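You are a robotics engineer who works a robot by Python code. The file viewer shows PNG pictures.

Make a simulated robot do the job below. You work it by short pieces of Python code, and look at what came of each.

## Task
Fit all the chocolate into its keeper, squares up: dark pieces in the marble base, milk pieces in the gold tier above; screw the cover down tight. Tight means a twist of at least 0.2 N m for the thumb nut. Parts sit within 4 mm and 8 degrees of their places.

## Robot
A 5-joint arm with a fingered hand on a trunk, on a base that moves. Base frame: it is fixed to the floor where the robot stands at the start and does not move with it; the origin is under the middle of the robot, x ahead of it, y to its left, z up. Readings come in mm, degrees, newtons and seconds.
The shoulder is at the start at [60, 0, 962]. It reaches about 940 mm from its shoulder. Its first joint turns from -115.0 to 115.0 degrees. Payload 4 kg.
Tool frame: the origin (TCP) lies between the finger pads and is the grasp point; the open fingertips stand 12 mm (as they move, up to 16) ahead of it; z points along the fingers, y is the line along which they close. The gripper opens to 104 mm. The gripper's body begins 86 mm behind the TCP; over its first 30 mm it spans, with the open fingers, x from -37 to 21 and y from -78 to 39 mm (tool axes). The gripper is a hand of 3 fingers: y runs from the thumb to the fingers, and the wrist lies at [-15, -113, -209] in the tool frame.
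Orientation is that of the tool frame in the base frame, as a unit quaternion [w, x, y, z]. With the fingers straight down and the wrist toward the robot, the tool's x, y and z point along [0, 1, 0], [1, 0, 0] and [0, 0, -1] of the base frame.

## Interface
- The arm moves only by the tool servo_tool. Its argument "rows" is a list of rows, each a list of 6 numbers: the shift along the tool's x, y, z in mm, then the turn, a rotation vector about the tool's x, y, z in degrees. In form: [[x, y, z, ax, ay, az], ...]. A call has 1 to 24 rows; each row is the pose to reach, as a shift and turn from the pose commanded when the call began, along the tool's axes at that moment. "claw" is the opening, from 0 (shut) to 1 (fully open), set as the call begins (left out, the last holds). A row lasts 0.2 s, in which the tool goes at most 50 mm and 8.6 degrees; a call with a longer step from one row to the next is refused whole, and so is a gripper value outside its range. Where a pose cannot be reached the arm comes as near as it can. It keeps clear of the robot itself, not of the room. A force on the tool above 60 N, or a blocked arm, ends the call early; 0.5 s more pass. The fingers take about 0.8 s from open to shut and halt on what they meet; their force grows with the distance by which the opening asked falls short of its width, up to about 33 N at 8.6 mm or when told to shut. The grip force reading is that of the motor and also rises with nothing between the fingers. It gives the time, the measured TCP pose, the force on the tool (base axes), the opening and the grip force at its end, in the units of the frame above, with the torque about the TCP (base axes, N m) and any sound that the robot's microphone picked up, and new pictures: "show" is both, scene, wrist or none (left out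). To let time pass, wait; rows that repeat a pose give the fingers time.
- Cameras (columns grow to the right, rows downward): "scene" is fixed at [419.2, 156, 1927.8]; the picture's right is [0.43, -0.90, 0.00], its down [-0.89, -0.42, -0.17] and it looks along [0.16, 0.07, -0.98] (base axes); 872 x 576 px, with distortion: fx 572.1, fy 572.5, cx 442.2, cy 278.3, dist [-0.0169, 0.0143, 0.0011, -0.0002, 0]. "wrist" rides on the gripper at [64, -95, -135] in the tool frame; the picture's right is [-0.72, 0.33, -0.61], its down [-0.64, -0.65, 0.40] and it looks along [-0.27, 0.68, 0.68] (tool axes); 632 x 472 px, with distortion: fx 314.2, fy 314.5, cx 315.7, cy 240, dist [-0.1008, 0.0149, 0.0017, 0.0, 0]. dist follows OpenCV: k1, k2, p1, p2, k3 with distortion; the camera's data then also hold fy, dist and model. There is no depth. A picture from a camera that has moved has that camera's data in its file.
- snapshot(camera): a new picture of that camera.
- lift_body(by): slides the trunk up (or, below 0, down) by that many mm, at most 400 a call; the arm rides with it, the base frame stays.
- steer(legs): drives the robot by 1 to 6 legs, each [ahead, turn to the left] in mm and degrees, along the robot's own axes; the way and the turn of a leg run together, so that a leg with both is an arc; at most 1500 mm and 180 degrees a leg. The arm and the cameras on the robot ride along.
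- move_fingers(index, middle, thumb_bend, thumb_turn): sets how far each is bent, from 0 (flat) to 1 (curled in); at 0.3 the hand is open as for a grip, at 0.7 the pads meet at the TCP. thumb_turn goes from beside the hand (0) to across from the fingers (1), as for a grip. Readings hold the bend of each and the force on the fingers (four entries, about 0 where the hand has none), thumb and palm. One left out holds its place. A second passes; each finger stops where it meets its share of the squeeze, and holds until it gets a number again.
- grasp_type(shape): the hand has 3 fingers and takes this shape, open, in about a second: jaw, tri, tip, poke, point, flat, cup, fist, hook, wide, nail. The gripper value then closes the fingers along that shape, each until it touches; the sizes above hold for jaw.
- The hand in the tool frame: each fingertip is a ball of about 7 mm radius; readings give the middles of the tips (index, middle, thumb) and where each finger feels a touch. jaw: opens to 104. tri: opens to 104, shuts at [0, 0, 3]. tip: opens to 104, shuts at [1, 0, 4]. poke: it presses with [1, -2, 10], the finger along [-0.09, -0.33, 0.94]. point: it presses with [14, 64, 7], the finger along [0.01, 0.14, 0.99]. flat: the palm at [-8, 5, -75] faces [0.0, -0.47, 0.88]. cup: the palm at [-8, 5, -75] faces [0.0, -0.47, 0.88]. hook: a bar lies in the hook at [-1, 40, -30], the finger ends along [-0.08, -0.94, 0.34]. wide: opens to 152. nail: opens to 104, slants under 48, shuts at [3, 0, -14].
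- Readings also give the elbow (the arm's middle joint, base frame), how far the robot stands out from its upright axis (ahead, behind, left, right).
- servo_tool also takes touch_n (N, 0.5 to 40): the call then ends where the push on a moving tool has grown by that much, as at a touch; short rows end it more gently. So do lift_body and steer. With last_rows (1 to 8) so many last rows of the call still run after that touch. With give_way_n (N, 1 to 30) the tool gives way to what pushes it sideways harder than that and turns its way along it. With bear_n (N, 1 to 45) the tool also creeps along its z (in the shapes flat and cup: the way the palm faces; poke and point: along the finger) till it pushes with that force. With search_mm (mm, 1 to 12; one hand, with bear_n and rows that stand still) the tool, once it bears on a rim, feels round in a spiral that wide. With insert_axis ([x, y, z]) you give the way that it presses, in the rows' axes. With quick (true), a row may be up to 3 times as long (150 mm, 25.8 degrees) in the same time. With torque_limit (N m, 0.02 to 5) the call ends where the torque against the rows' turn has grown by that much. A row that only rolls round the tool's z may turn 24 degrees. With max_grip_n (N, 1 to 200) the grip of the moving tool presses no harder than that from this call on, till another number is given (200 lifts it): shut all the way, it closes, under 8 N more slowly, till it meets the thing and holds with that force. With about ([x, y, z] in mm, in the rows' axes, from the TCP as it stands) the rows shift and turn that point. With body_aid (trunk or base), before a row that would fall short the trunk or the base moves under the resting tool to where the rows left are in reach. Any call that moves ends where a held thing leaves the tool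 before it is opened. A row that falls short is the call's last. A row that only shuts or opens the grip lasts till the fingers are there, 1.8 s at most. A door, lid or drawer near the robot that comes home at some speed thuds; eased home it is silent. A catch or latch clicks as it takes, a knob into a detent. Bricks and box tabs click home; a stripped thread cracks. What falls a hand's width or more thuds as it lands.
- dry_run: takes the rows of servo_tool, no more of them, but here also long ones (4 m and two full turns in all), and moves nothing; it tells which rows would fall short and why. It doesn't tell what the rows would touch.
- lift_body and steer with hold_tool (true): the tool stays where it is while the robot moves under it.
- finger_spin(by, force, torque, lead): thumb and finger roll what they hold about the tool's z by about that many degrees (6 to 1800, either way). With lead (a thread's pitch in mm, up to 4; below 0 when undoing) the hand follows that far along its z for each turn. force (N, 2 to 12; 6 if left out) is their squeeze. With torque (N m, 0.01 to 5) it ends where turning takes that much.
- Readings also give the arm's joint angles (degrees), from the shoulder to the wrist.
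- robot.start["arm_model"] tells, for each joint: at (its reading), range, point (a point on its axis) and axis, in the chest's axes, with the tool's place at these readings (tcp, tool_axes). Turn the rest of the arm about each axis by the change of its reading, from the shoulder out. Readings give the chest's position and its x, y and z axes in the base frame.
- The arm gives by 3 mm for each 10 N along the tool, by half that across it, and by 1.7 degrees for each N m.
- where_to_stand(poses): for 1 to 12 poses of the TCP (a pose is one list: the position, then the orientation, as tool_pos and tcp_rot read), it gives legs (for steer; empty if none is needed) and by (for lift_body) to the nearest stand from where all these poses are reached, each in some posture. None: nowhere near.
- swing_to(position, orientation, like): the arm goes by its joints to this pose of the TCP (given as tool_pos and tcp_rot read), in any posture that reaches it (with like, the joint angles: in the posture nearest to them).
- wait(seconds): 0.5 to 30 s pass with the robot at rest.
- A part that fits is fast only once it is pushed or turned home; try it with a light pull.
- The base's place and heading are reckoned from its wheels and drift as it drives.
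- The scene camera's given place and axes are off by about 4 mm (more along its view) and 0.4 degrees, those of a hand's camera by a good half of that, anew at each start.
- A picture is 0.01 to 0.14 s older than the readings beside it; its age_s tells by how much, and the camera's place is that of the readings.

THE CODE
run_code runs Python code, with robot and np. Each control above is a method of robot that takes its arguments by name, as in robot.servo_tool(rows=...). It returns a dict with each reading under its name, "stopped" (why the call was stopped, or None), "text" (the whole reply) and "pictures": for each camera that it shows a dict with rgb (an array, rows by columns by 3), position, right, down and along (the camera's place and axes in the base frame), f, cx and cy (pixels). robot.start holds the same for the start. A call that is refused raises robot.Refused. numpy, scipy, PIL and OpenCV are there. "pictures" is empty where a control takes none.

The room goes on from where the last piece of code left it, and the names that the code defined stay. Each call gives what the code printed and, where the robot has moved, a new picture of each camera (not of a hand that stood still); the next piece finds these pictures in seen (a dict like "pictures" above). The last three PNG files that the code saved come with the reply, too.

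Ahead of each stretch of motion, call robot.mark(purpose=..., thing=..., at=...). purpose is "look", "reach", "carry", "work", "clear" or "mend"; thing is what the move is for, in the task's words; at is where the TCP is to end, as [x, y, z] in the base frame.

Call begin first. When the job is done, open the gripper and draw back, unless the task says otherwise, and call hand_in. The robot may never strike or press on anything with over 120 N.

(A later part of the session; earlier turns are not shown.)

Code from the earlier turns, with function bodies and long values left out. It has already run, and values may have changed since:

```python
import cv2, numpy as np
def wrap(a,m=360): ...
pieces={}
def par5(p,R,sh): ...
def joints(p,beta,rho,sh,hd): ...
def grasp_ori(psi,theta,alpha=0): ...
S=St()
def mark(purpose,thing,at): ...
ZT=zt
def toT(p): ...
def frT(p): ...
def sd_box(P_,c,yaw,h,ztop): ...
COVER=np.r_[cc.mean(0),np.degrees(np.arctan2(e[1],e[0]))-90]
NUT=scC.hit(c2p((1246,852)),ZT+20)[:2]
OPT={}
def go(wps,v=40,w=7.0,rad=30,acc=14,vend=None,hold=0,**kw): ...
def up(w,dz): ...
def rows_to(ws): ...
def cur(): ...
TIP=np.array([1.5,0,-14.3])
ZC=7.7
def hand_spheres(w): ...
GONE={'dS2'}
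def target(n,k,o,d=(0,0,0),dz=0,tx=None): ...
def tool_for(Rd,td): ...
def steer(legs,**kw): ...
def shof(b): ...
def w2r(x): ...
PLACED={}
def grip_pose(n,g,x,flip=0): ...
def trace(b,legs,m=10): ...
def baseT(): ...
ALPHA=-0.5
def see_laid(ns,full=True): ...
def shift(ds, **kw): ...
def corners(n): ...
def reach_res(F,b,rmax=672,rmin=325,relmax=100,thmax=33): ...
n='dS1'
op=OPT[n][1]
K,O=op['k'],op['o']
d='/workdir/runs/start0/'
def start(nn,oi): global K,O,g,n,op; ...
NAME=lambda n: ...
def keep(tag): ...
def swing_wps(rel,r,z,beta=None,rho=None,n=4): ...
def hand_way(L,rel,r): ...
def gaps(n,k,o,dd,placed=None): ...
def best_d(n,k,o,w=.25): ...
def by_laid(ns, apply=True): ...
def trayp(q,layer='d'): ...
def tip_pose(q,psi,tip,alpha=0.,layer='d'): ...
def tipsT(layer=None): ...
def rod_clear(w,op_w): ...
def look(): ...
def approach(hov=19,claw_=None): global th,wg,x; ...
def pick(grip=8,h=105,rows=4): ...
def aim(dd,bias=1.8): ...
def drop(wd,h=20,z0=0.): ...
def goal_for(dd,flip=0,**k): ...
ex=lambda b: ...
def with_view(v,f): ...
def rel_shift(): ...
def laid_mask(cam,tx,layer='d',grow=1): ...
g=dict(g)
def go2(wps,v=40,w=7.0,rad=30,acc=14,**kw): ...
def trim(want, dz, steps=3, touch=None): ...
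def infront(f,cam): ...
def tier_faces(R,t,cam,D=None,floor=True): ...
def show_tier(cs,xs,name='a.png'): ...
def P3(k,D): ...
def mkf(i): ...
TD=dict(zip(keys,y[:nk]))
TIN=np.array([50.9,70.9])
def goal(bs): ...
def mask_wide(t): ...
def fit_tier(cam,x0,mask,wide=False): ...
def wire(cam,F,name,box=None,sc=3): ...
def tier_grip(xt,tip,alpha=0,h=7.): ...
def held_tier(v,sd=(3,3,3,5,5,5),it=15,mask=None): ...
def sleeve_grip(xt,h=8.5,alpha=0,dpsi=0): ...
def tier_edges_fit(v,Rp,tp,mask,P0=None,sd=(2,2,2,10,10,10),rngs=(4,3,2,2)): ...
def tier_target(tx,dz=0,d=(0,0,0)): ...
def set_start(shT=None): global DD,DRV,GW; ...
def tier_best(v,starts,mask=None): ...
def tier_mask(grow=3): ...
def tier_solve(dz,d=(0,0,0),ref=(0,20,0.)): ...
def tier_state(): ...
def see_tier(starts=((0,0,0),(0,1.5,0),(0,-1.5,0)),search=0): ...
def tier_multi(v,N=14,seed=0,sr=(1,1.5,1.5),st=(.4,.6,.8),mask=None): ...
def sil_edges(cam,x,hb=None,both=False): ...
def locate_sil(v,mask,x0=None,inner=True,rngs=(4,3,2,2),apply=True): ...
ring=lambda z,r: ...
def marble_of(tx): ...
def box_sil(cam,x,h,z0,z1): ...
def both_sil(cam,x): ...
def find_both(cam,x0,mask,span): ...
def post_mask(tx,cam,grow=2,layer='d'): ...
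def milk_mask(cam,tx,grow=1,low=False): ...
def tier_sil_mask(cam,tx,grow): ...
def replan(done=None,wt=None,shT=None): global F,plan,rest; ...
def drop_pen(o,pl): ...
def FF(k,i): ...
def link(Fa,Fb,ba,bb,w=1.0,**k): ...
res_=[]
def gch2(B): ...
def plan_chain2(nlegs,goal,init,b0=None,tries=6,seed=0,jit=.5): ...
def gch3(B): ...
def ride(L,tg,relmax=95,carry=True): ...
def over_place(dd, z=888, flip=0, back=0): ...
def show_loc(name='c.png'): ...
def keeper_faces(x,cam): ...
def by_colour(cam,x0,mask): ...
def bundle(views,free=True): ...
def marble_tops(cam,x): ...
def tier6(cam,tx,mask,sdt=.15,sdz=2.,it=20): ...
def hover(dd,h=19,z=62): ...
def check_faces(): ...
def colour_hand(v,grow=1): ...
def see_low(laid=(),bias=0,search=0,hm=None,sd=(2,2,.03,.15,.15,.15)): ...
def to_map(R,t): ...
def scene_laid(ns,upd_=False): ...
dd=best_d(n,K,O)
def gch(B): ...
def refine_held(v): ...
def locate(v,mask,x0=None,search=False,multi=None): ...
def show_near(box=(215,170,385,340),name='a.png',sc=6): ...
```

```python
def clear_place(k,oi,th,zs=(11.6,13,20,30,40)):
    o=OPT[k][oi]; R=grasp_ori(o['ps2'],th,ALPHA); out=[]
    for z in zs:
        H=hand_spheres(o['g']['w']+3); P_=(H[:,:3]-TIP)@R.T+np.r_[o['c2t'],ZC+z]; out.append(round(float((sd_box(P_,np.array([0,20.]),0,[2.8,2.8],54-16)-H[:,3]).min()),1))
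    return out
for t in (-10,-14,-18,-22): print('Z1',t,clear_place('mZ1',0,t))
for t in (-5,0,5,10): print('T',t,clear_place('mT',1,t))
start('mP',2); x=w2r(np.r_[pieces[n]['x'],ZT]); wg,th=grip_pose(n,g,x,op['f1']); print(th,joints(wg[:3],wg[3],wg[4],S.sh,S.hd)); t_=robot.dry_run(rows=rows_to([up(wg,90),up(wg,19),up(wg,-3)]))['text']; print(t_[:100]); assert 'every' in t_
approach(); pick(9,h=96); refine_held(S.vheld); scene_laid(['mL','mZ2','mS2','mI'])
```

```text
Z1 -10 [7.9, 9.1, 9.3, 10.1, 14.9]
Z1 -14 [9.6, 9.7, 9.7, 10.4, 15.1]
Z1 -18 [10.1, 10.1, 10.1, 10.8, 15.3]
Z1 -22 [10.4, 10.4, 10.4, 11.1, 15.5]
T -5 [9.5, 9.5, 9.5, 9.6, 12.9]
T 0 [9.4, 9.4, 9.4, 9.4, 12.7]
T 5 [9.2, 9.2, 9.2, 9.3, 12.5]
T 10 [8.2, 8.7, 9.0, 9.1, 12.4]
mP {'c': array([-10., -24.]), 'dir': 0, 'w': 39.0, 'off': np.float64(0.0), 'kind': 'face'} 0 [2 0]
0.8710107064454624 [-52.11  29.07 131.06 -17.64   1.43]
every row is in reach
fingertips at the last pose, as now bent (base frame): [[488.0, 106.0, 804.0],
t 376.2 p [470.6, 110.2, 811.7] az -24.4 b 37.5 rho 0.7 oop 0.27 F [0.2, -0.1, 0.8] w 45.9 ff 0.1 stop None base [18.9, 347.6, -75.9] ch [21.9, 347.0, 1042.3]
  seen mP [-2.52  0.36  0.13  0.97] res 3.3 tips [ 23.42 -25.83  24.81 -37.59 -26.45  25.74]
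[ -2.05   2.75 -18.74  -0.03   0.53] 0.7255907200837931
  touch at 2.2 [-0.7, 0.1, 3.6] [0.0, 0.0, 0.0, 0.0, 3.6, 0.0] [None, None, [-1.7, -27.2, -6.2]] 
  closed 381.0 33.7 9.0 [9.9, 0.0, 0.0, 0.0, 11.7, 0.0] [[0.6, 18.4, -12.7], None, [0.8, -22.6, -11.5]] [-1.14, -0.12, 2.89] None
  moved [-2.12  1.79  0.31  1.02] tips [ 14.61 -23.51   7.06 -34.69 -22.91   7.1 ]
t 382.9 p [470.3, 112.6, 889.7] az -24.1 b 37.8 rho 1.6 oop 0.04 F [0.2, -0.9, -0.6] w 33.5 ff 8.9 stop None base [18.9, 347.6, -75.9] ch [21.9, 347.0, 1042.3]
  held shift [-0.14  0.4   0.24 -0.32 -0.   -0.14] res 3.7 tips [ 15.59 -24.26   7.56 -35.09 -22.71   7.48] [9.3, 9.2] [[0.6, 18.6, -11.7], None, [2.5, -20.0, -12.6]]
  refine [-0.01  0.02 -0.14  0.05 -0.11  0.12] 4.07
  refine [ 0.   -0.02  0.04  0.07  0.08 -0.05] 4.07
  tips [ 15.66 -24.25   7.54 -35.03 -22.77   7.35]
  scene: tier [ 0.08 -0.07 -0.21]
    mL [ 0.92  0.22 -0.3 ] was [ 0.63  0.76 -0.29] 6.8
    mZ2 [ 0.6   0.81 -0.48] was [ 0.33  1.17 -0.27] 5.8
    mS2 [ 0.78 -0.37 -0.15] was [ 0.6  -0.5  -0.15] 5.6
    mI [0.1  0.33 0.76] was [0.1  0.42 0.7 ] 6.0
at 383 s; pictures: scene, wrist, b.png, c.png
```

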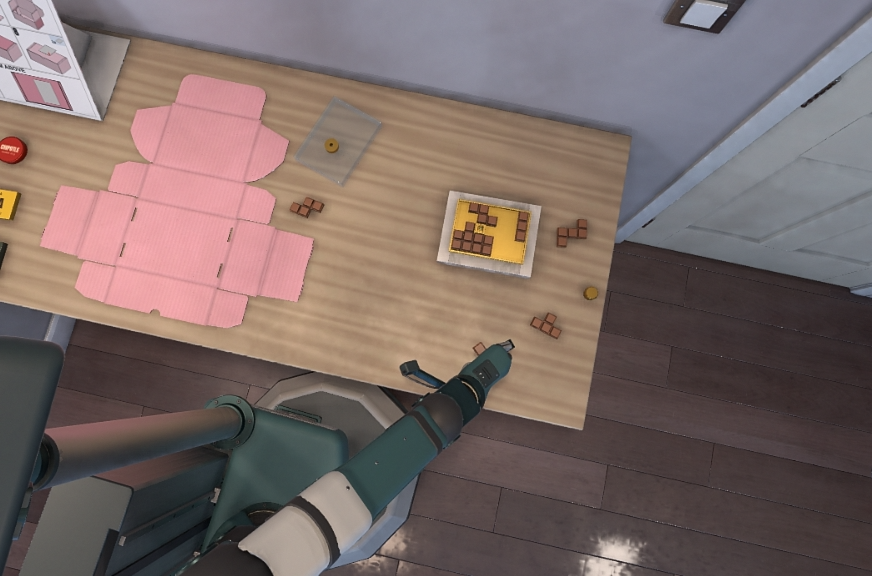

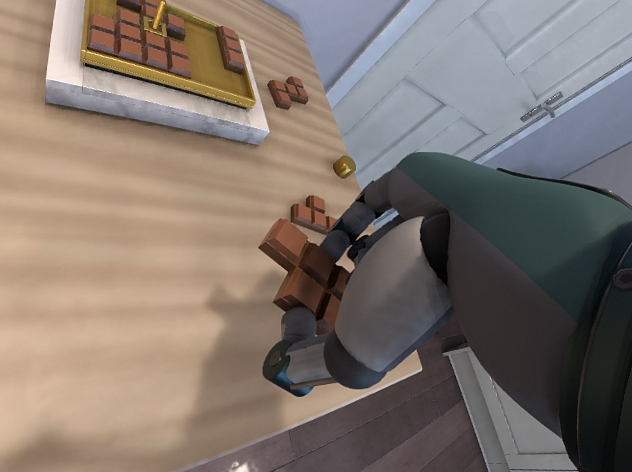

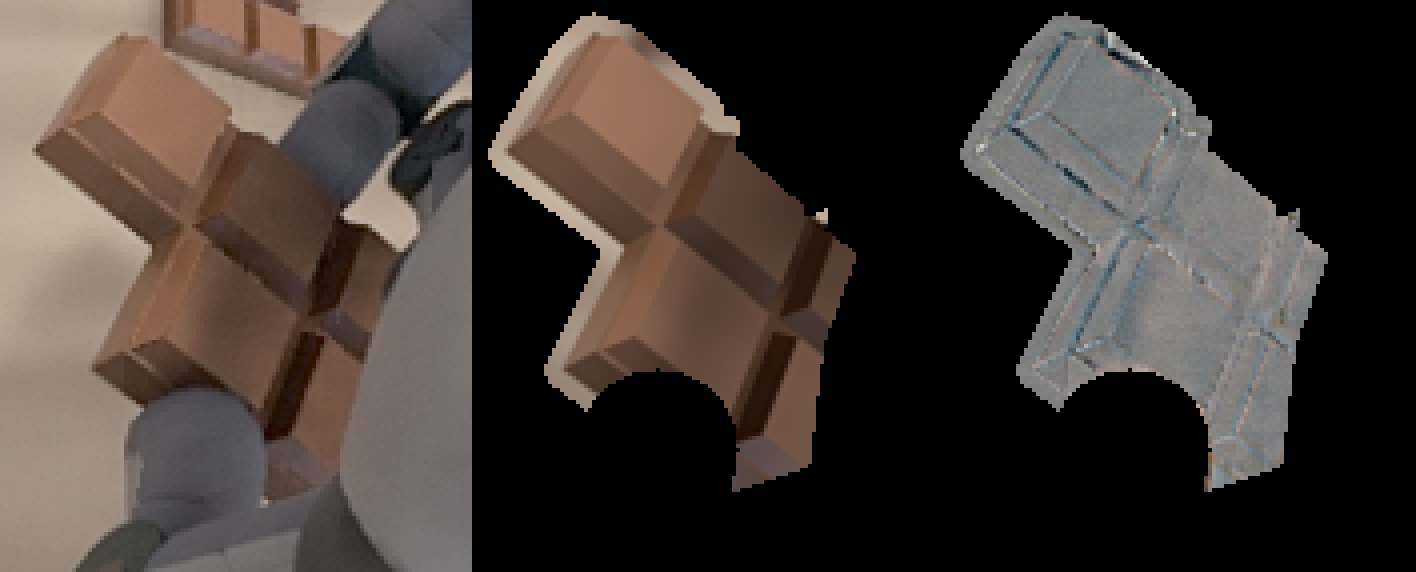

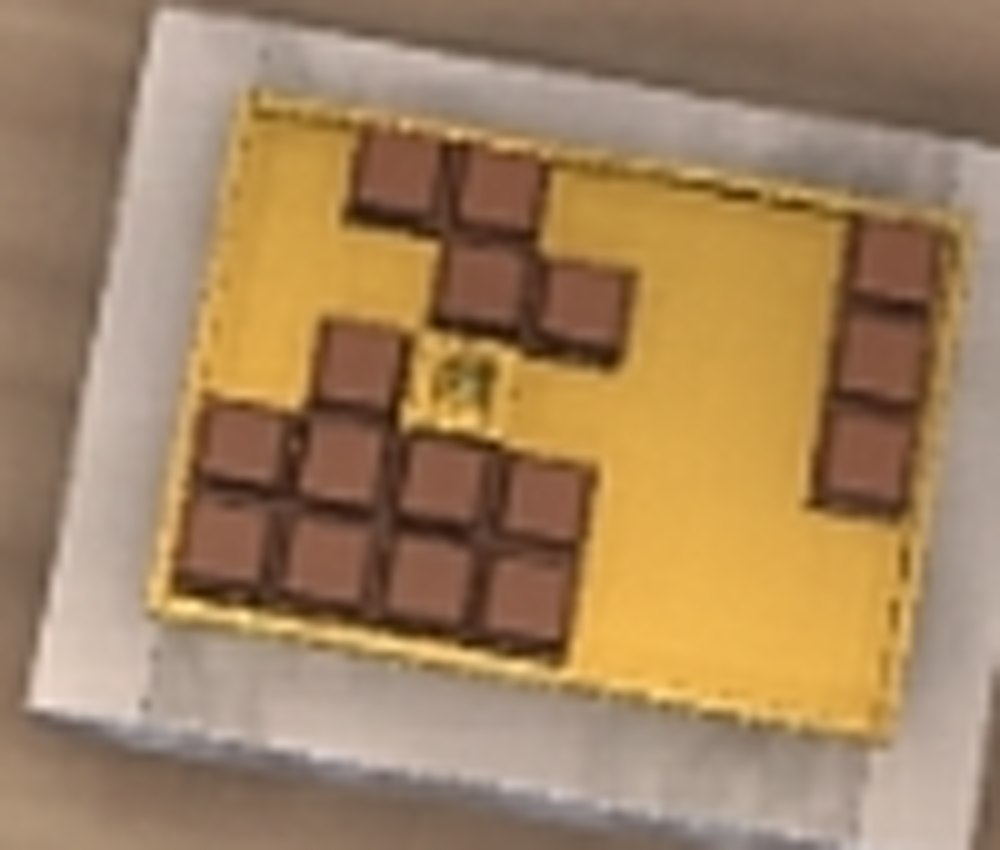

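```python
keep('nut')
for k,e in (('mL',(.7,.3,-.3)),('mZ2',(.45,.85,-.45)),('mS2',(.6,-.42,-.15)),('mI',(.0,.38,.7))): PLACED[k]=(*PLACED[k][:2],np.array(e))
dd=best_d(n,K,O); gl,tg=goal_for(dd,relmax=95); Z1a,Z1b=FF('mZ1',0); Ta,Tb=FF('mT',1)
def gch(B): return np.r_[gl(B[0]),link(Z1a,Z1b,B[0],B[1]),reach_res(Ta,B[1],relmax=95,rmin=350)]
for nl,init in (([1,2],[[330,0],[300,0],[500,90]]),([1,1],[[330,0],[800,90]])):
    A=plan_chain2(nl,gch,init,mg=3); print([np.round(F_(shof(b)),0) for F_,b in ((Z1a,A[1][0]),(Z1b,A[1][1]),(Ta,A[1][1]))]); res_.append(A)
```

```text
best [0.24 0.09 0.09] {'x+': 1.09, 'mI': 0.32, 'mS2': 0.35}
  cost 4.3 [[334.0, 1.0], [158.0, -2.0], [715.0, 82.0]] ends [[112.0, 9.0, -92.0], [498.0, -673.0, -12.0]] sh [[110.0, -51.0], [557.0, -686.0]] goal {} clear 3
[array([-13., 563.,  -8.]), array([-13., 590.,  76.]), array([  7., 439.,  83.])]
  cost 36.6 [[339.0, -7.0], [847.0, 86.0]] ends [[88.0, 5.0, -100.0], [505.0, -640.0, -14.0]] sh [[77.0, -54.0], [563.0, -655.0]] goal {0: 0.4, 3: 5.5, 15: 0.6, 18: 1.4} clear 2
[array([-12., 596.,  -8.]), array([-13., 559.,  76.]), array([  7., 408.,  83.])]
at 383 s; pictures: none, as the robot has not moved
```

```python
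L=res_[-2][0][:1]; b1=trace(baseT(),L)[-1]; dv=tg-shof(b1); rel=min(wrap(np.degrees(np.arctan2(dv[1],dv[0]))-b1[2]),95); r_=np.linalg.norm(dv); print(rel,r_); hand_way(L,rel,r_)
pw,Rw=tool_for(*target(n,K,O,d=dd)); _,be,ro,_=par5(pw,Rw,np.r_[frT(shof(b1)),0])
go(swing_wps(rel,r_,892,be,ro,n=3),v=45,acc=12); steer(L); see_low(search=24); show_loc(); print(baseT())
```

```text
95 669.3955995052431
  hand way [[793.0, 305.0], [790.0, 236.0], [786.0, 167.0], [783.0, 97.0], [780.0, 28.0]] max x 793 base clear 29
t 386.1 p [668.0, 506.2, 890.5] az 17.6 b 37.5 rho 1.9 oop 0.10 F [-0.2, 1.1, 0.3] w 33.4 ff 9.6 stop None base [18.9, 347.6, -75.9] ch [22.1, 347.1, 1042.3]
t 388.3 p [744.1, 201.4, 891.2] az 18.8 b 37.6 rho 1.9 oop -0.06 F [1.3, 0.4, -1.3] w 33.4 ff 8.7 stop None base [99.5, 29.1, -75.2] ch [101.0, 28.3, 1041.9]
  held [-0.06  0.14 -0.    0.01  0.09  0.05] 3.71 [9.0, 9.0]
  tier moved [-2.14 -1.91 -0.02  1.07] from colour [-0.15 -0.11 -0.05  0.05]
  est [ 1.07 -5.09 63.5 ] turn [ 0.2  -0.01 -1.17] z 63.4..63.6
  tips [ 56.66 -29.72  70.95   6.01 -27.24  70.75]
[112.68  15.3  -91.95]
at 388 s; pictures: scene, wrist, b.png, a.png, c.png
```

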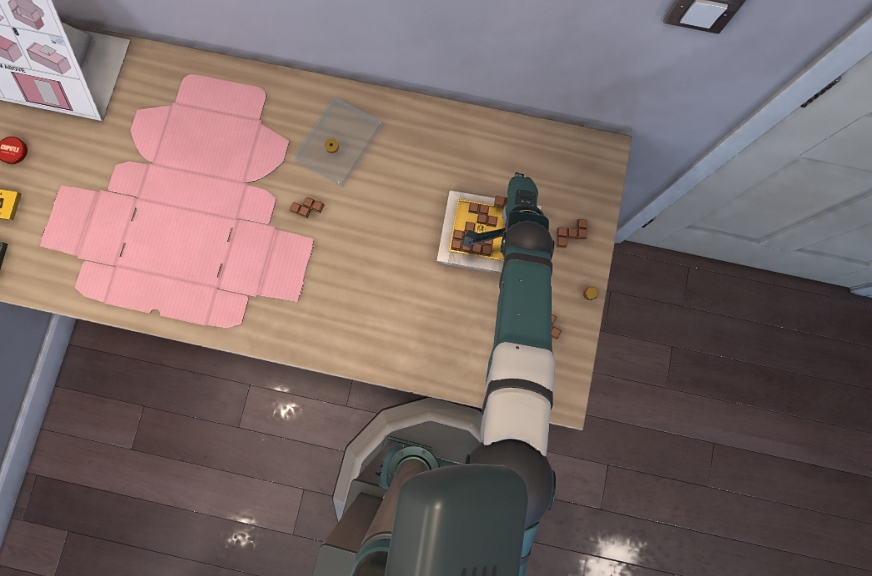

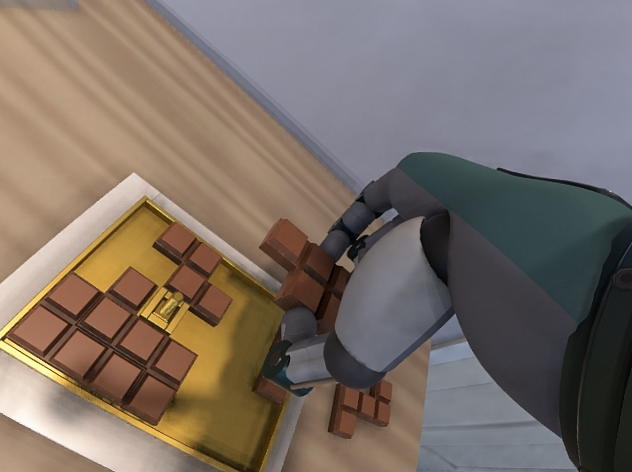

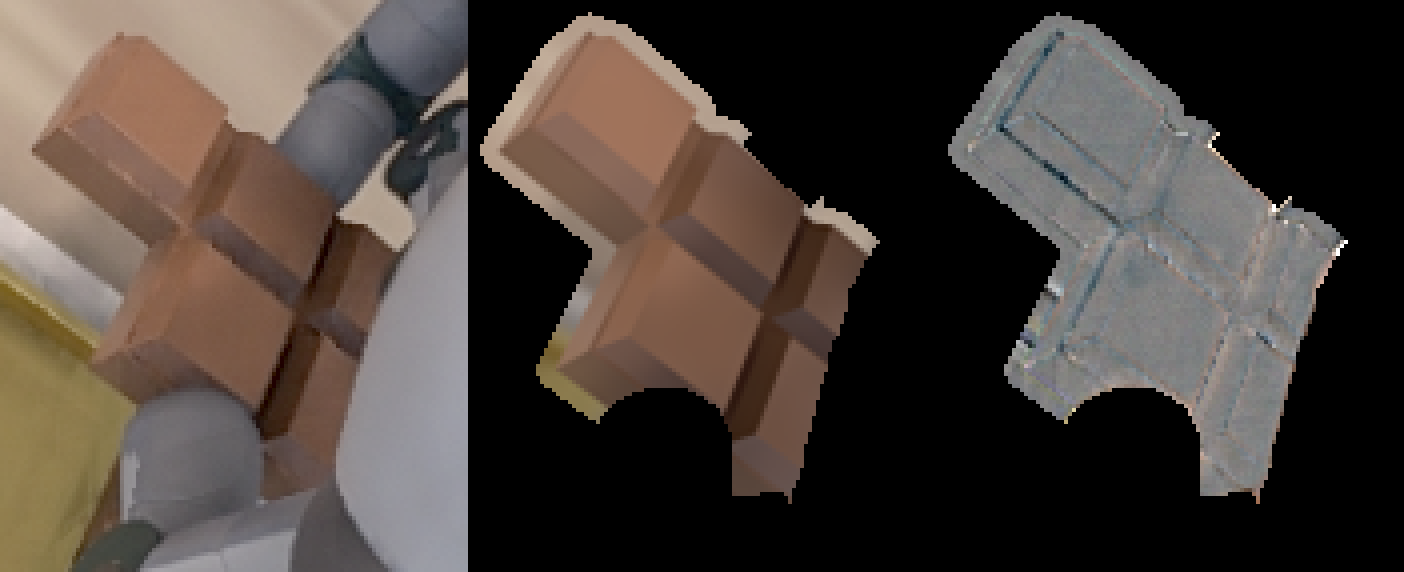

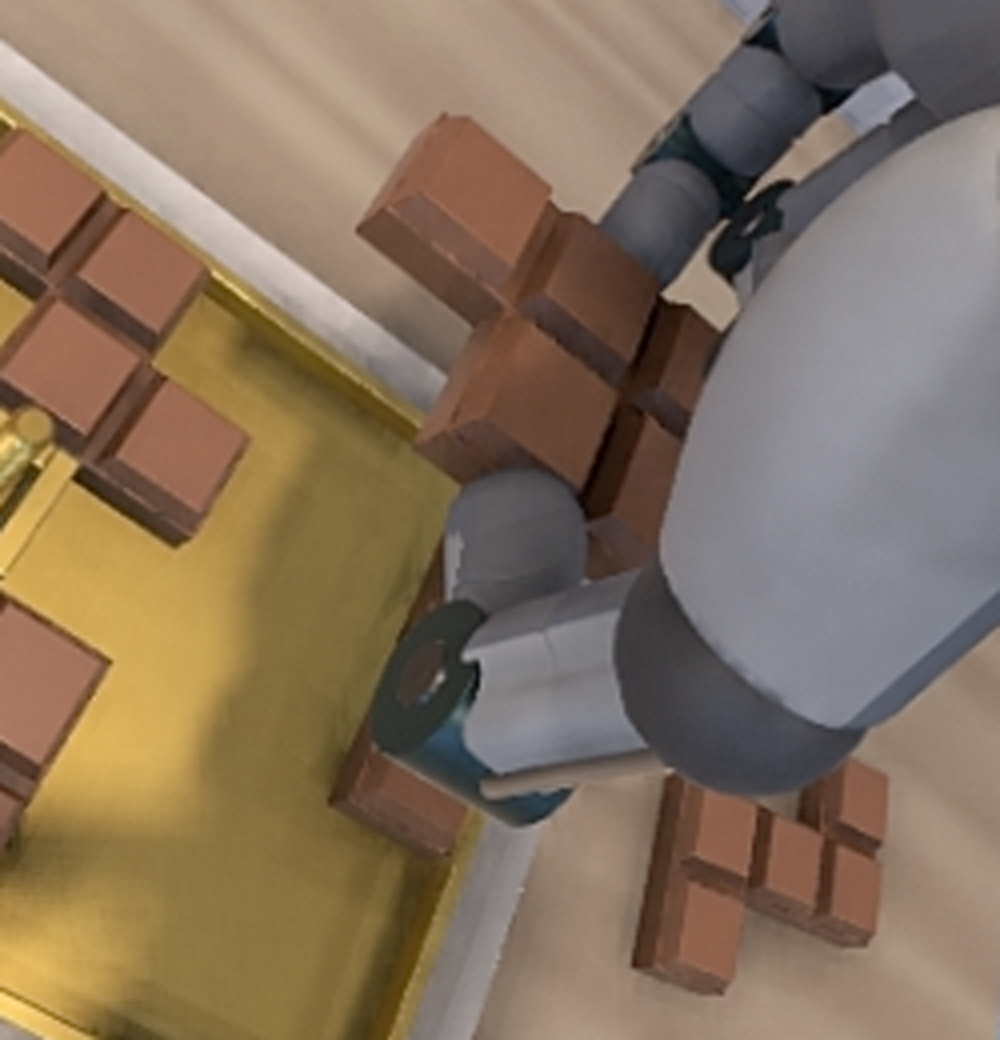

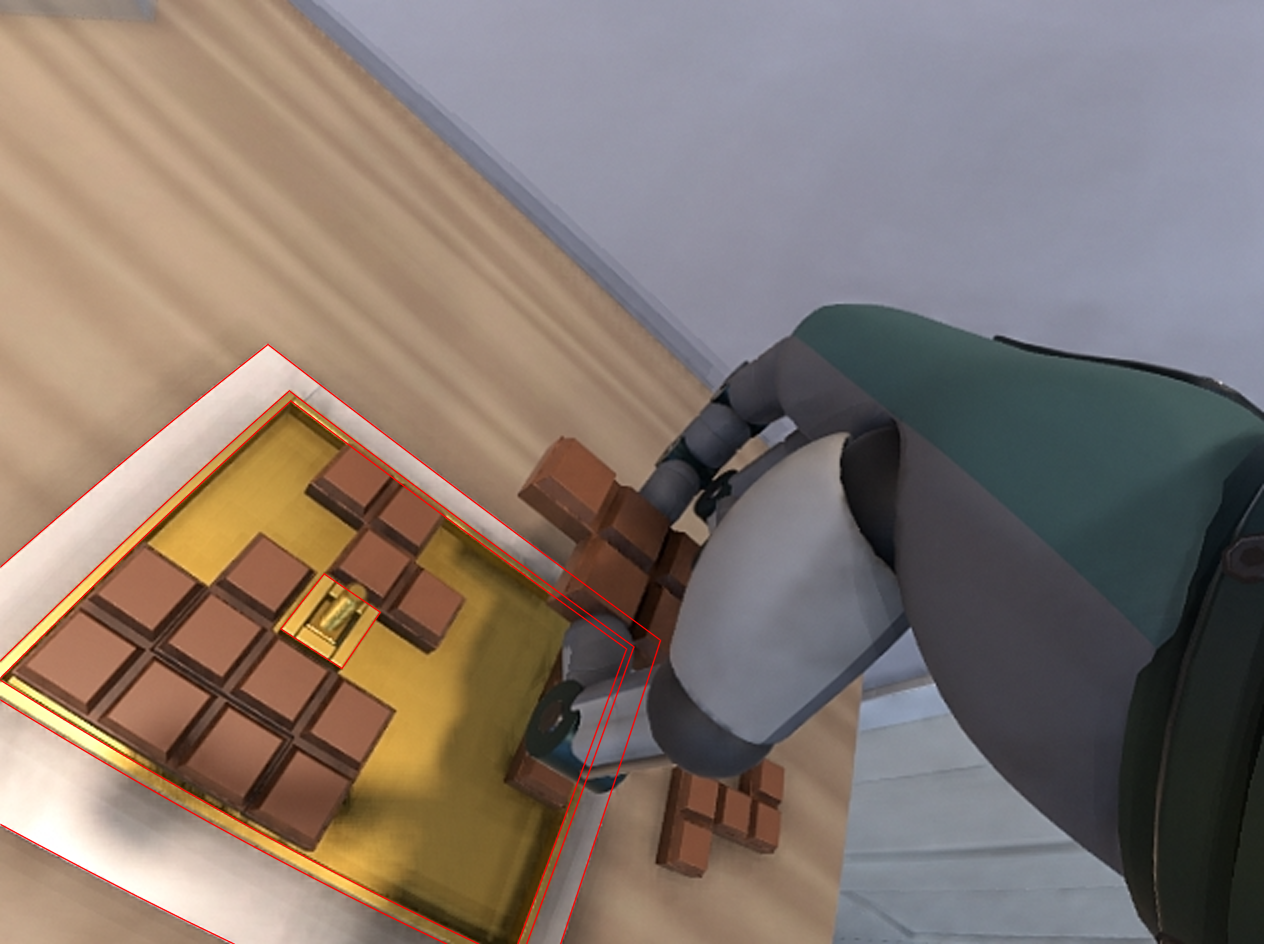

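```python
by_laid(['mS2','mZ2','mL']); want=np.array([-1.15,.7,.1]); wp,tilt=aim(want,0); print(tilt,rod_clear(up(wp,8),42))
go([up(wp,45),up(wp,18)],v=22,acc=8,rad=12); see_low(['mS2','mZ2','mI'],sd=(2,2,.03,.5,.5,2))
```

```text
mS2 [ 0.01  0.2  -0.04] sd [0. 0.] 4.0;    mZ2 [-0.01  0.03  0.19] sd [0. 0.] 4.4;    mL [ 0.05  0.05 -0.02] sd [0. 0.] 5.1; mean [0.02 0.09]
-0.312485445377525 (np.float64(30.6075002727704), np.float64(31.160418069842905))
t 389.6 p [740.3, 204.6, 844.1] az 19.1 b 37.6 rho 1.1 oop 0.20 F [-0.1, 0.8, 0.6] w 33.4 ff 9.2 stop None base [99.4, 29.4, -75.3] ch [101.0, 28.5, 1041.9]
  held [-0.01  0.   -0.01 -0.13 -0.23  0.04] 3.64 [9.0, 9.1]
   starts [(0.387, [-0.1, -0.0, 0.0, 0.1]), (0.5, [0.9, -0.1, -0.2, 0.2]), (0.388, [-0.1, -0.0, 0.0, 0.1]), (0.389, [-0.1, -0.0, 0.0, 0.0]), (0.383, [-0.1, -0.0, 0.0, 0.1])]
  tier moved [ 0.35 -1.2   0.06 -0.95] from colour [-0.13 -0.05  0.01  0.09]
  est [-1.45  0.41 17.35] turn [-0.36 -0.09 -0.13] z 17.1..17.5
    mS2 [-0.12  0.2   0.03] sd [0.01 0.01] 3.8;    mZ2 [-0.05 -0.08  0.29] sd [0. 0.] 3.9;    mI [-0.16  1.01  0.58] sd [0.05 0.16] 4.1; mean [-0.1  0.1]
  tips [ 54.15 -23.69  24.77   3.46 -22.17  24.61]
at 390 s; pictures: scene, wrist, b.png, a.png
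```

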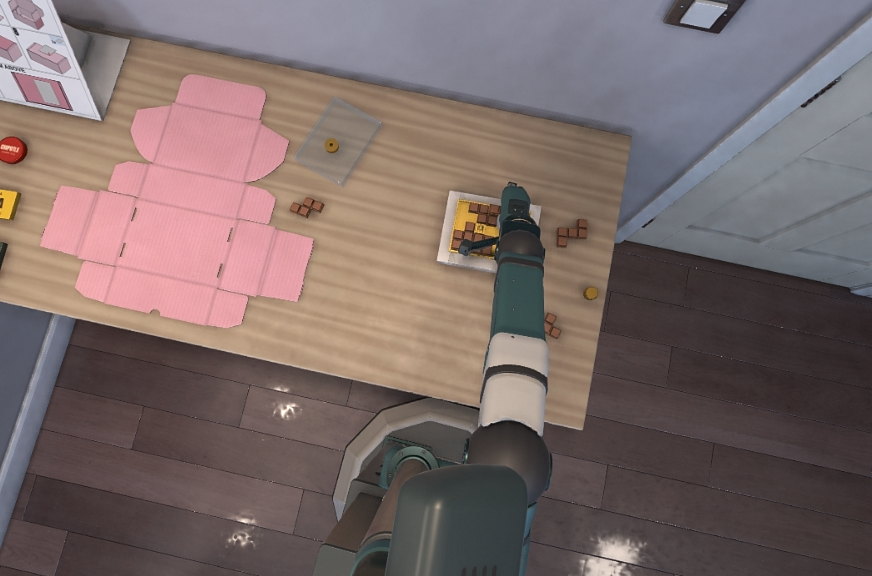

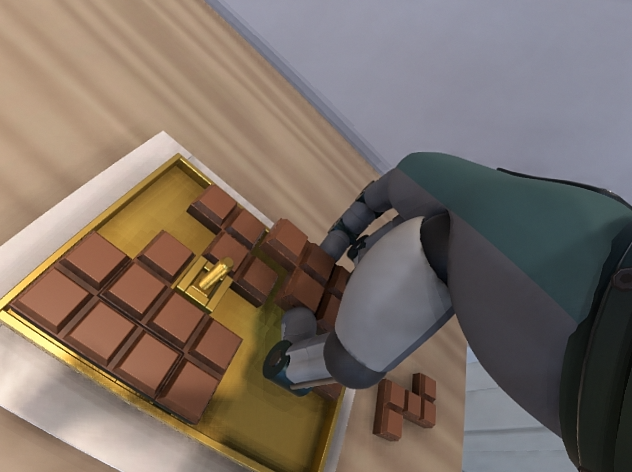

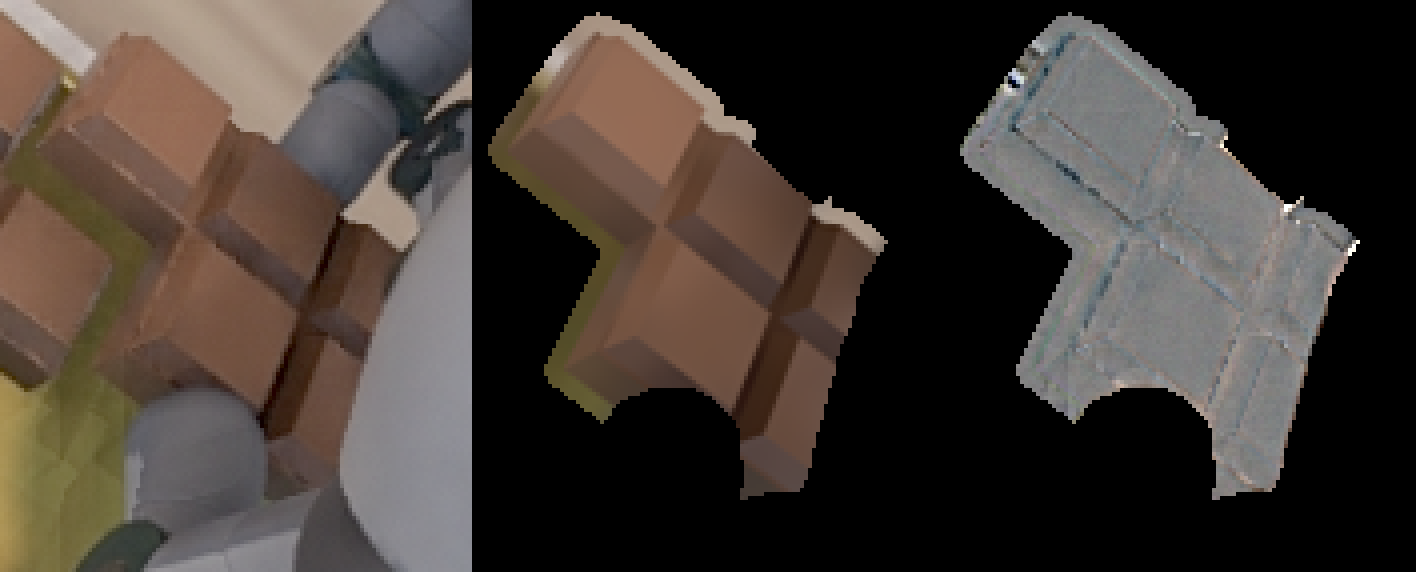

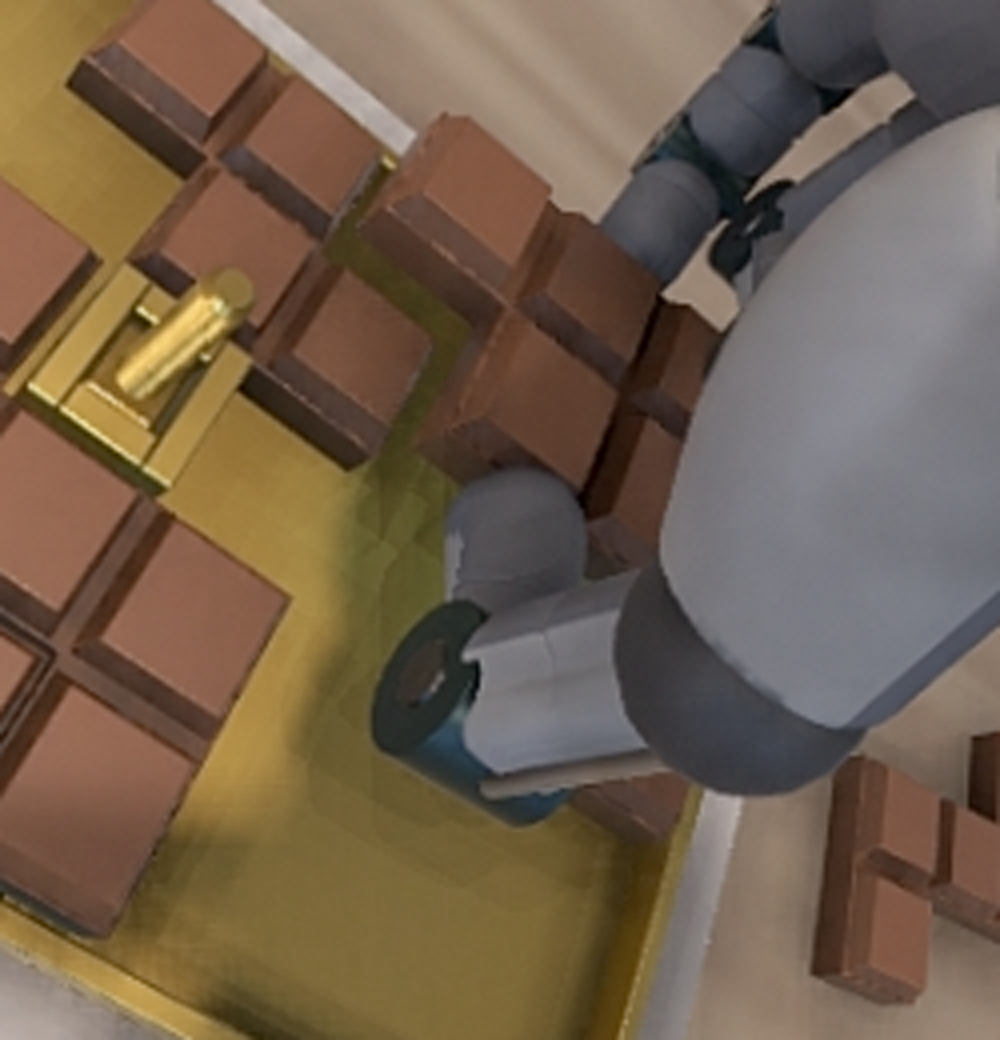

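```python
import inspect
import subprocess
print(subprocess.run("cd %s; ls -la *.py; grep -n -A14 'def trim' *.py | tail -32; grep -n -A14 'def see_laid' *.py | tail -32"%d,shell=True,capture_output=True,text=True).stdout)
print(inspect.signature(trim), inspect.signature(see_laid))
print(want, dd, S.est, cur())
```

```text
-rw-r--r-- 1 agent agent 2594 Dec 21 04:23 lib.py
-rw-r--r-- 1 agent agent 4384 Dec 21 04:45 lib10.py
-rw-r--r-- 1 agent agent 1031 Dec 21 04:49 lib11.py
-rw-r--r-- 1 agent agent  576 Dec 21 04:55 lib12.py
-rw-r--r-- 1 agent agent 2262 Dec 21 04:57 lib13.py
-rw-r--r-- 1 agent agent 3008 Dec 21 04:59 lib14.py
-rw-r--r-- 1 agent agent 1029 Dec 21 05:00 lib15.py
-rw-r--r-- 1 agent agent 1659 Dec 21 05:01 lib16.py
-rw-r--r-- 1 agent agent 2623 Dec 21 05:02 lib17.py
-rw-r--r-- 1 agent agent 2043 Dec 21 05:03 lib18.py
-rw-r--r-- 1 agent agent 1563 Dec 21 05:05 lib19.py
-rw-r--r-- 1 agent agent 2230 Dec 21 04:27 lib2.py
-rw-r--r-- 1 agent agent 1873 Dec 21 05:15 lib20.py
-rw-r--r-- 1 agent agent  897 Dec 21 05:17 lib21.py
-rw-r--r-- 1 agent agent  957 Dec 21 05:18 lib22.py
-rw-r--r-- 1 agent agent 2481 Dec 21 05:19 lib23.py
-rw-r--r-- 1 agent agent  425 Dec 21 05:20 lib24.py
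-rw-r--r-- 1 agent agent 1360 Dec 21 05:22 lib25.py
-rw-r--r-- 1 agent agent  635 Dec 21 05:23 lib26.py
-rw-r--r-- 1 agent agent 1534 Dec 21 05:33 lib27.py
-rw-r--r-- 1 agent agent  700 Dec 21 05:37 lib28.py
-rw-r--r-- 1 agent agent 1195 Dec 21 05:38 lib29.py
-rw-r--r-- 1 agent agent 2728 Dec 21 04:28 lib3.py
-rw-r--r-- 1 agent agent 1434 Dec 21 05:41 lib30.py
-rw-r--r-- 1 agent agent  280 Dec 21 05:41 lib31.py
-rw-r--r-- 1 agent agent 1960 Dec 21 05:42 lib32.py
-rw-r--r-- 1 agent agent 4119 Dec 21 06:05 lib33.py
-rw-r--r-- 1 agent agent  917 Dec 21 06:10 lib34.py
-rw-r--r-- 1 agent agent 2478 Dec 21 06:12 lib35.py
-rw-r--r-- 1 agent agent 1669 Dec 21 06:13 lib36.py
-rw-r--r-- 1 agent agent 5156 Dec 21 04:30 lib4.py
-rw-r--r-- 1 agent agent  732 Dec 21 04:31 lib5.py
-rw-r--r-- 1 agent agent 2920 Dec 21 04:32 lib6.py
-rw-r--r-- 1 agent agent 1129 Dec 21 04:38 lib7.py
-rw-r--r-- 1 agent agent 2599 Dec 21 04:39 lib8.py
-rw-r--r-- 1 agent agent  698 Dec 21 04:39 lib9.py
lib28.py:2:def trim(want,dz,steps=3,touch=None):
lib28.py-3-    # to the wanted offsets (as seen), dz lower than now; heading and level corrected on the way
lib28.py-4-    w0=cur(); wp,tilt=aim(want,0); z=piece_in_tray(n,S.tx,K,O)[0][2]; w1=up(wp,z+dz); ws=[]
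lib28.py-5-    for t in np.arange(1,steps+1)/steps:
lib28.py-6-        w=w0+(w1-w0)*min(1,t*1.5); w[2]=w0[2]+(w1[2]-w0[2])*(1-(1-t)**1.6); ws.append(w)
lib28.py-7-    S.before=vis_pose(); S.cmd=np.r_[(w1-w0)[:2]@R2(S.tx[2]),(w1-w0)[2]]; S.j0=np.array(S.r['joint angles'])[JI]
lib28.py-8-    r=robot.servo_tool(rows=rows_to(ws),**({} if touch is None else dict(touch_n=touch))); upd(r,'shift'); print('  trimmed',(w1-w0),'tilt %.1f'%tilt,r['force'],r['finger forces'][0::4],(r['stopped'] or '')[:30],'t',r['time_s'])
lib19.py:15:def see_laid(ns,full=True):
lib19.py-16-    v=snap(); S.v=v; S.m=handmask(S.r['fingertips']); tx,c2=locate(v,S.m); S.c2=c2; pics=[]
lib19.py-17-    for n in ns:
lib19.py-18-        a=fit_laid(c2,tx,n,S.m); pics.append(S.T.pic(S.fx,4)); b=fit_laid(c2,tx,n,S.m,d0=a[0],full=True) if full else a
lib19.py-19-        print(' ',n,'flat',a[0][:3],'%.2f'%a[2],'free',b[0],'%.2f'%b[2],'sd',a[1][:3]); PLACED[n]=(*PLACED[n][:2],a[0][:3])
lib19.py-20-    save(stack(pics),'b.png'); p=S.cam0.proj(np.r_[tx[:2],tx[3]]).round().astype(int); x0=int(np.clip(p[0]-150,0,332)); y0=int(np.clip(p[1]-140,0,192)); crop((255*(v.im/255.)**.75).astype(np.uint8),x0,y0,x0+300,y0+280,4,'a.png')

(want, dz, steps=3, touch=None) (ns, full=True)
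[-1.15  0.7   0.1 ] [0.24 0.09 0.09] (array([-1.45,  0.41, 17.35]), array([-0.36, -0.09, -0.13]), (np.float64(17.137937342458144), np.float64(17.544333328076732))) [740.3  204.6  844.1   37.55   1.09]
at 390 s; pictures: none, as the robot has not moved
```

```python
mark('carry',NAME(n),up(aim(want,0)[0],8.5))
trim(want,-8.8,steps=4,touch=1.5)
see_low(['mI','mS2'],sd=(2,2,.03,.5,.5,2))
print(corners(n))
```

```text
trimmed [ 0.2   0.33 -8.79 -0.1  -0.3 ] tilt -0.7 [-0.1, 0.1, -0.5] [9.1, 9.0]  t 390.9
  held [-0.   -0.01 -0.02 -0.04 -0.13  0.12] 4.12 [9.1, 9.0]
   starts [(0.408, [-0.1, -0.0, 0.0, -0.1]), (0.514, [1.0, -0.0, -0.1, -0.1]), (0.407, [-0.0, -0.0, 0.0, -0.1]), (0.409, [-0.0, -0.0, 0.1, -0.2]), (0.411, [-0.0, 0.0, 0.0, -0.1])]
  tier moved [ 0.38  1.98 -0.16  0.84] from colour [-0.02 -0.01  0.04 -0.06]
  est [-0.62  0.27  9.02] turn [-0.75 -0.17  0.07] z 8.6..9.4
    mI [-0.1   0.11 -1.29] sd [0.03 0.19] 4.0;    mS2 [-0.13  0.18  0.06] sd [0.   0.01] 3.8; mean [-0.12  0.18]
  tips [ 54.98 -23.65  16.44   4.29 -22.42  16.23]
[[  9.88 -49.28   9.28]
 [ 48.94 -49.24   9.4 ]
 [ 48.87   9.82   8.63]
 [ 29.81   9.8    8.57]
 [ 29.83 -10.2    8.83]
 [  9.83 -10.23   8.77]]
at 391 s; pictures: scene, wrist, b.png, a.png
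```

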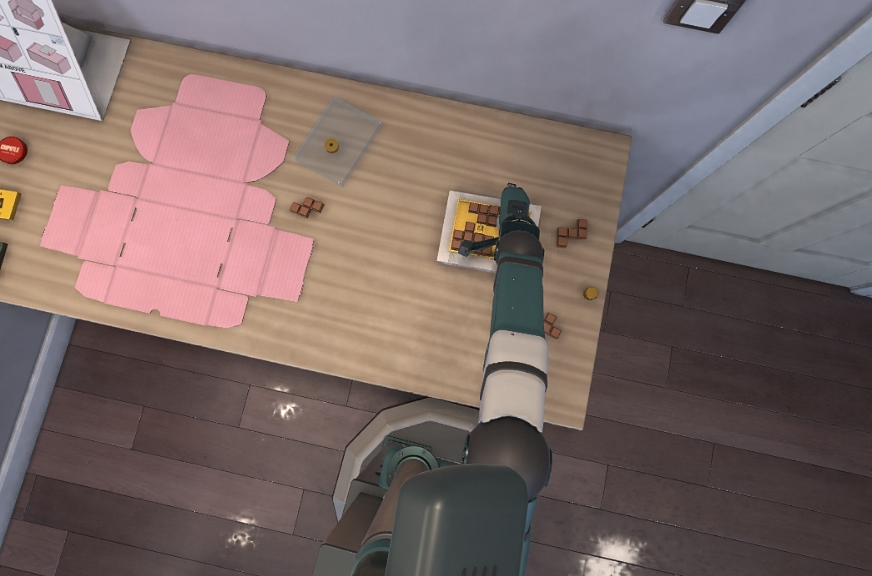

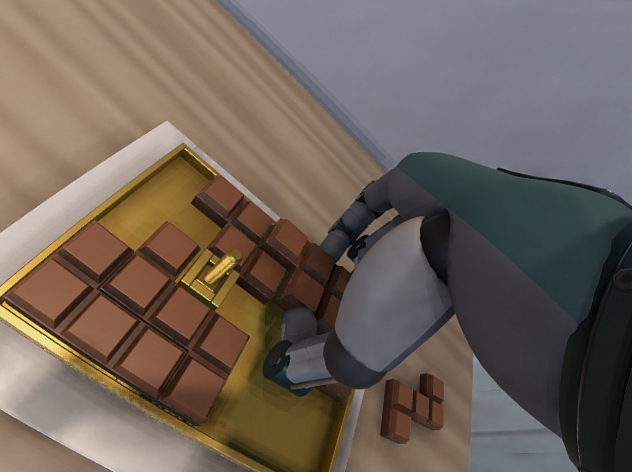

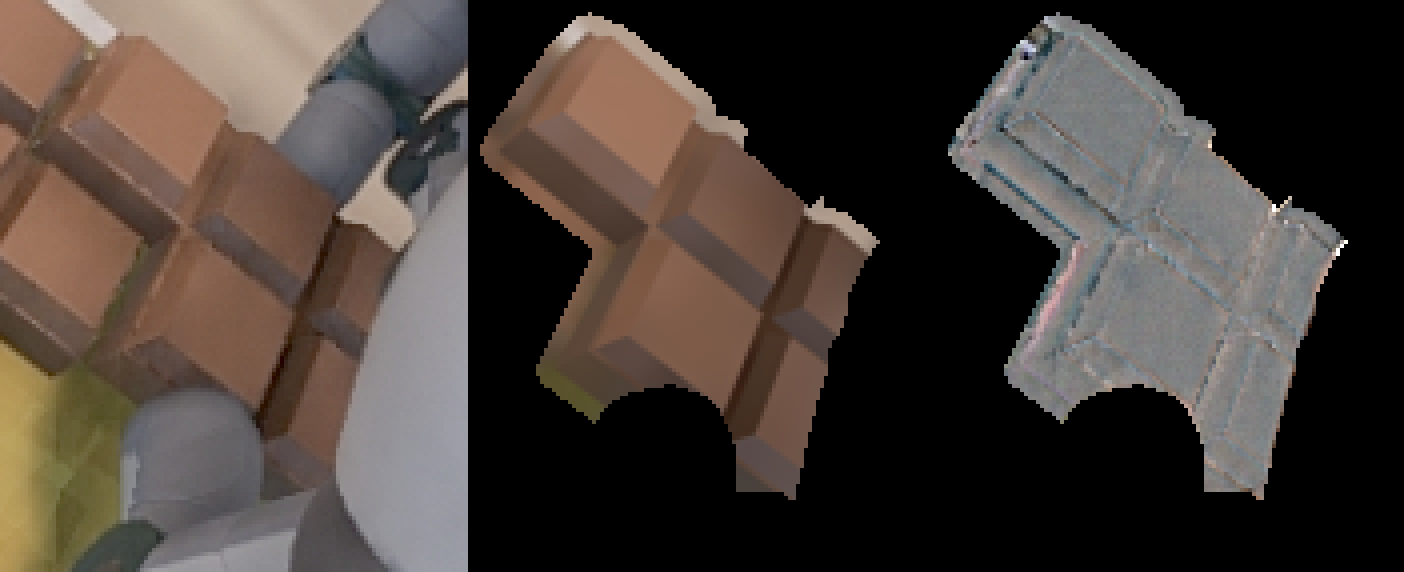

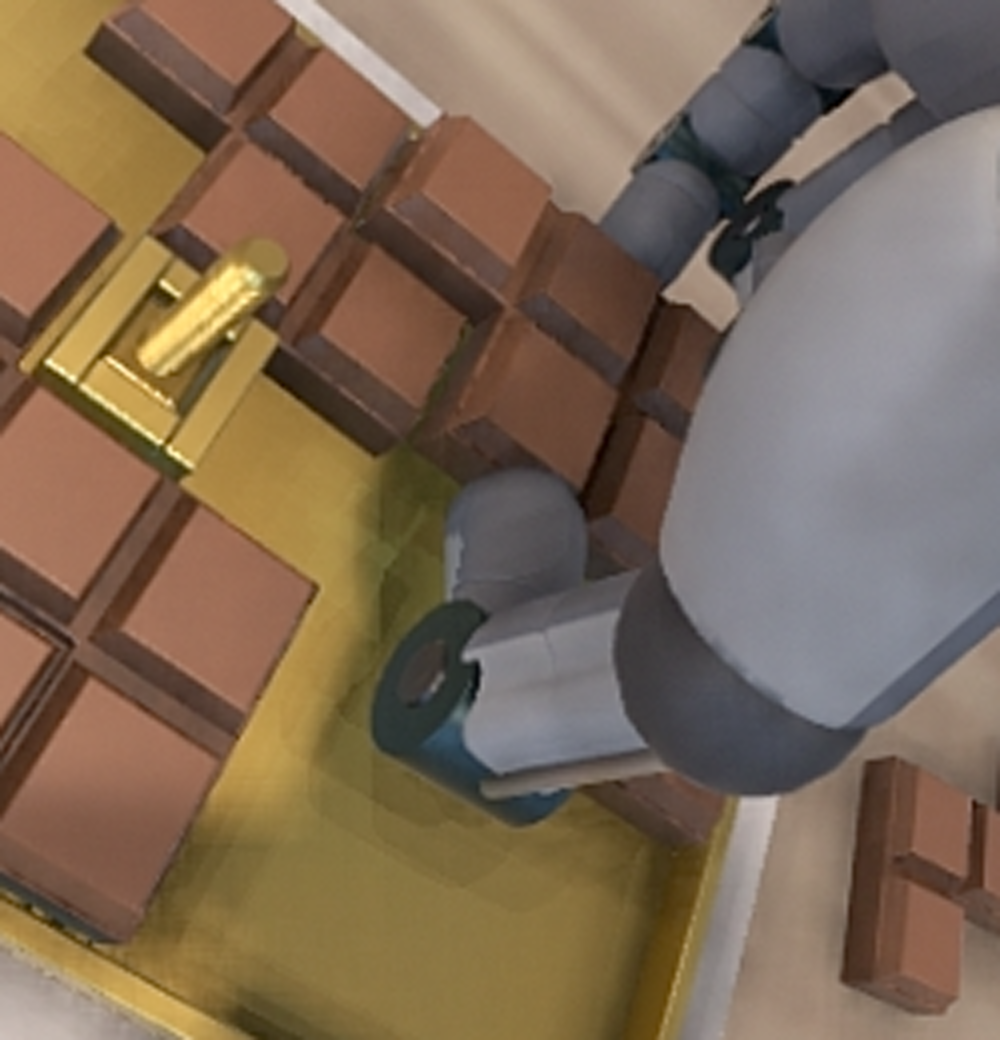

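```python
print(subprocess.run("cd %s; grep -n -A16 'def best_d' *.py | tail -20; grep -n -A14 'def tier_faces' *.py | tail -16; grep -n -A8 'def shift' *.py | tail -10; grep -n -A8 'def aim' *.py | tail -10"%d,shell=True,capture_output=True,text=True).stdout)
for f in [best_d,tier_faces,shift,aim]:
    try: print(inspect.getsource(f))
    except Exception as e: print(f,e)
```

```text
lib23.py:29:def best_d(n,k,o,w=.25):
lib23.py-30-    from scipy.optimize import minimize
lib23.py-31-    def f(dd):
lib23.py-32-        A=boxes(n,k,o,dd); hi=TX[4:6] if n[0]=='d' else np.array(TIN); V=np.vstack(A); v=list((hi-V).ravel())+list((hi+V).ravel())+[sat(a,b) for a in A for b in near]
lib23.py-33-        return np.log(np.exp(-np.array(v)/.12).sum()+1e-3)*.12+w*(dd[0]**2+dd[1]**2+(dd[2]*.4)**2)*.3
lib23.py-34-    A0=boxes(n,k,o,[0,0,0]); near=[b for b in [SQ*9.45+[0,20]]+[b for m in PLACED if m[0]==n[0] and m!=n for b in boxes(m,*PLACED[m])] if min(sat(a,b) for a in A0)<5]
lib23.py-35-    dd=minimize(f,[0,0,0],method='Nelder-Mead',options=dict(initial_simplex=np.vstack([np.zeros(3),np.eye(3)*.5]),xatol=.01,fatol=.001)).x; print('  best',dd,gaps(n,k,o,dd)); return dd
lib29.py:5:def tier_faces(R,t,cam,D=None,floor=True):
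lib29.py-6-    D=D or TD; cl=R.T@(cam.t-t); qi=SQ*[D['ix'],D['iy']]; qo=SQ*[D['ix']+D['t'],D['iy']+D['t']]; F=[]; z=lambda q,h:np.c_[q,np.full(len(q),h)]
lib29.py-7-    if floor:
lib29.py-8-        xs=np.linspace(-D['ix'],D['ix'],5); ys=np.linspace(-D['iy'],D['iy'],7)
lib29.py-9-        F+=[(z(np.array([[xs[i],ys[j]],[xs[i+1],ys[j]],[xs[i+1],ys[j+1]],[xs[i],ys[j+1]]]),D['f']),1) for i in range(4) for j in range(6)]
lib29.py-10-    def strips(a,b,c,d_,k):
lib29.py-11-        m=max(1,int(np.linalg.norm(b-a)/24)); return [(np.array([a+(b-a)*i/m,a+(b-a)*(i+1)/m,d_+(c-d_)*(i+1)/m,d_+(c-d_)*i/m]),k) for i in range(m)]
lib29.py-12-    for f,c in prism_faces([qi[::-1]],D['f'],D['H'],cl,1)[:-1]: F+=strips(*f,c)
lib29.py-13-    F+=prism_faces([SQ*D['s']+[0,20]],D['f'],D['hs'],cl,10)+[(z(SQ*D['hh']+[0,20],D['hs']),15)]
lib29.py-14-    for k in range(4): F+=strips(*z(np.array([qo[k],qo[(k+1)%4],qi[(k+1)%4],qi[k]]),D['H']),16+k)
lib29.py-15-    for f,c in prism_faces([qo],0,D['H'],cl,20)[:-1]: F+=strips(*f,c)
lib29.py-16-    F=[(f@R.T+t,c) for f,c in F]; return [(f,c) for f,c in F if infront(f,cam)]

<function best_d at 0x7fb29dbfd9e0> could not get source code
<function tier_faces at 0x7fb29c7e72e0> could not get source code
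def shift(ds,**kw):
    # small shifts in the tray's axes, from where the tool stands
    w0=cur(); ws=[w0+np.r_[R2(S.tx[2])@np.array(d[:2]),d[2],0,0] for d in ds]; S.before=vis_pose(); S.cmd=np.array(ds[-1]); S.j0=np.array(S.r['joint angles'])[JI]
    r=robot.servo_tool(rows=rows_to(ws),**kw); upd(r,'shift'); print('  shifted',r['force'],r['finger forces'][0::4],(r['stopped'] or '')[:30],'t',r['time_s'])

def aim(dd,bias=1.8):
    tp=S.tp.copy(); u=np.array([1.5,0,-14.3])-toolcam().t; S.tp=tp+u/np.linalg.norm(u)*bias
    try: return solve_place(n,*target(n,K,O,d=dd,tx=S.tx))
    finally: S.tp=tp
at 391 s; pictures: none, as the robot has not moved
```

```python
print(TIN,TD)
for q in [(0.8,-0.5,0),(0.5,-0.3,0),(1.1,-0.8,0),(0.2,0.0,0)]:
    print(q,gaps(n,K,O,q))
print(PLACED['mI'],PLACED['mS2'])
```

```text
[50.9 70.9] {'ix': 50.9, 'iy': 70.9, 't': 2.6, 'H': 10, 'f': 4.0, 's': 9.45, 'hs': 15, 'hh': 5.35}
(0.8, -0.5, 0) {'x+': 0.57, 'mI': -0.3, 'mS2': 0.97}
(0.5, -0.3, 0) {'x+': 0.87, 'mI': -0.1, 'mS2': 0.77}
(1.1, -0.8, 0) {'x+': 0.27, 'mI': -0.6, 'mS2': 1.27}
(0.2, 0.0, 0) {'x+': 1.17, 'mI': 0.2, 'mS2': 0.47}
(0, array([ 0, -3]), array([0.  , 0.38, 0.7 ])) (0, array([2, 2]), array([ 0.6 , -0.42, -0.15]))
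at 391 s; pictures: none, as the robot has not moved
```

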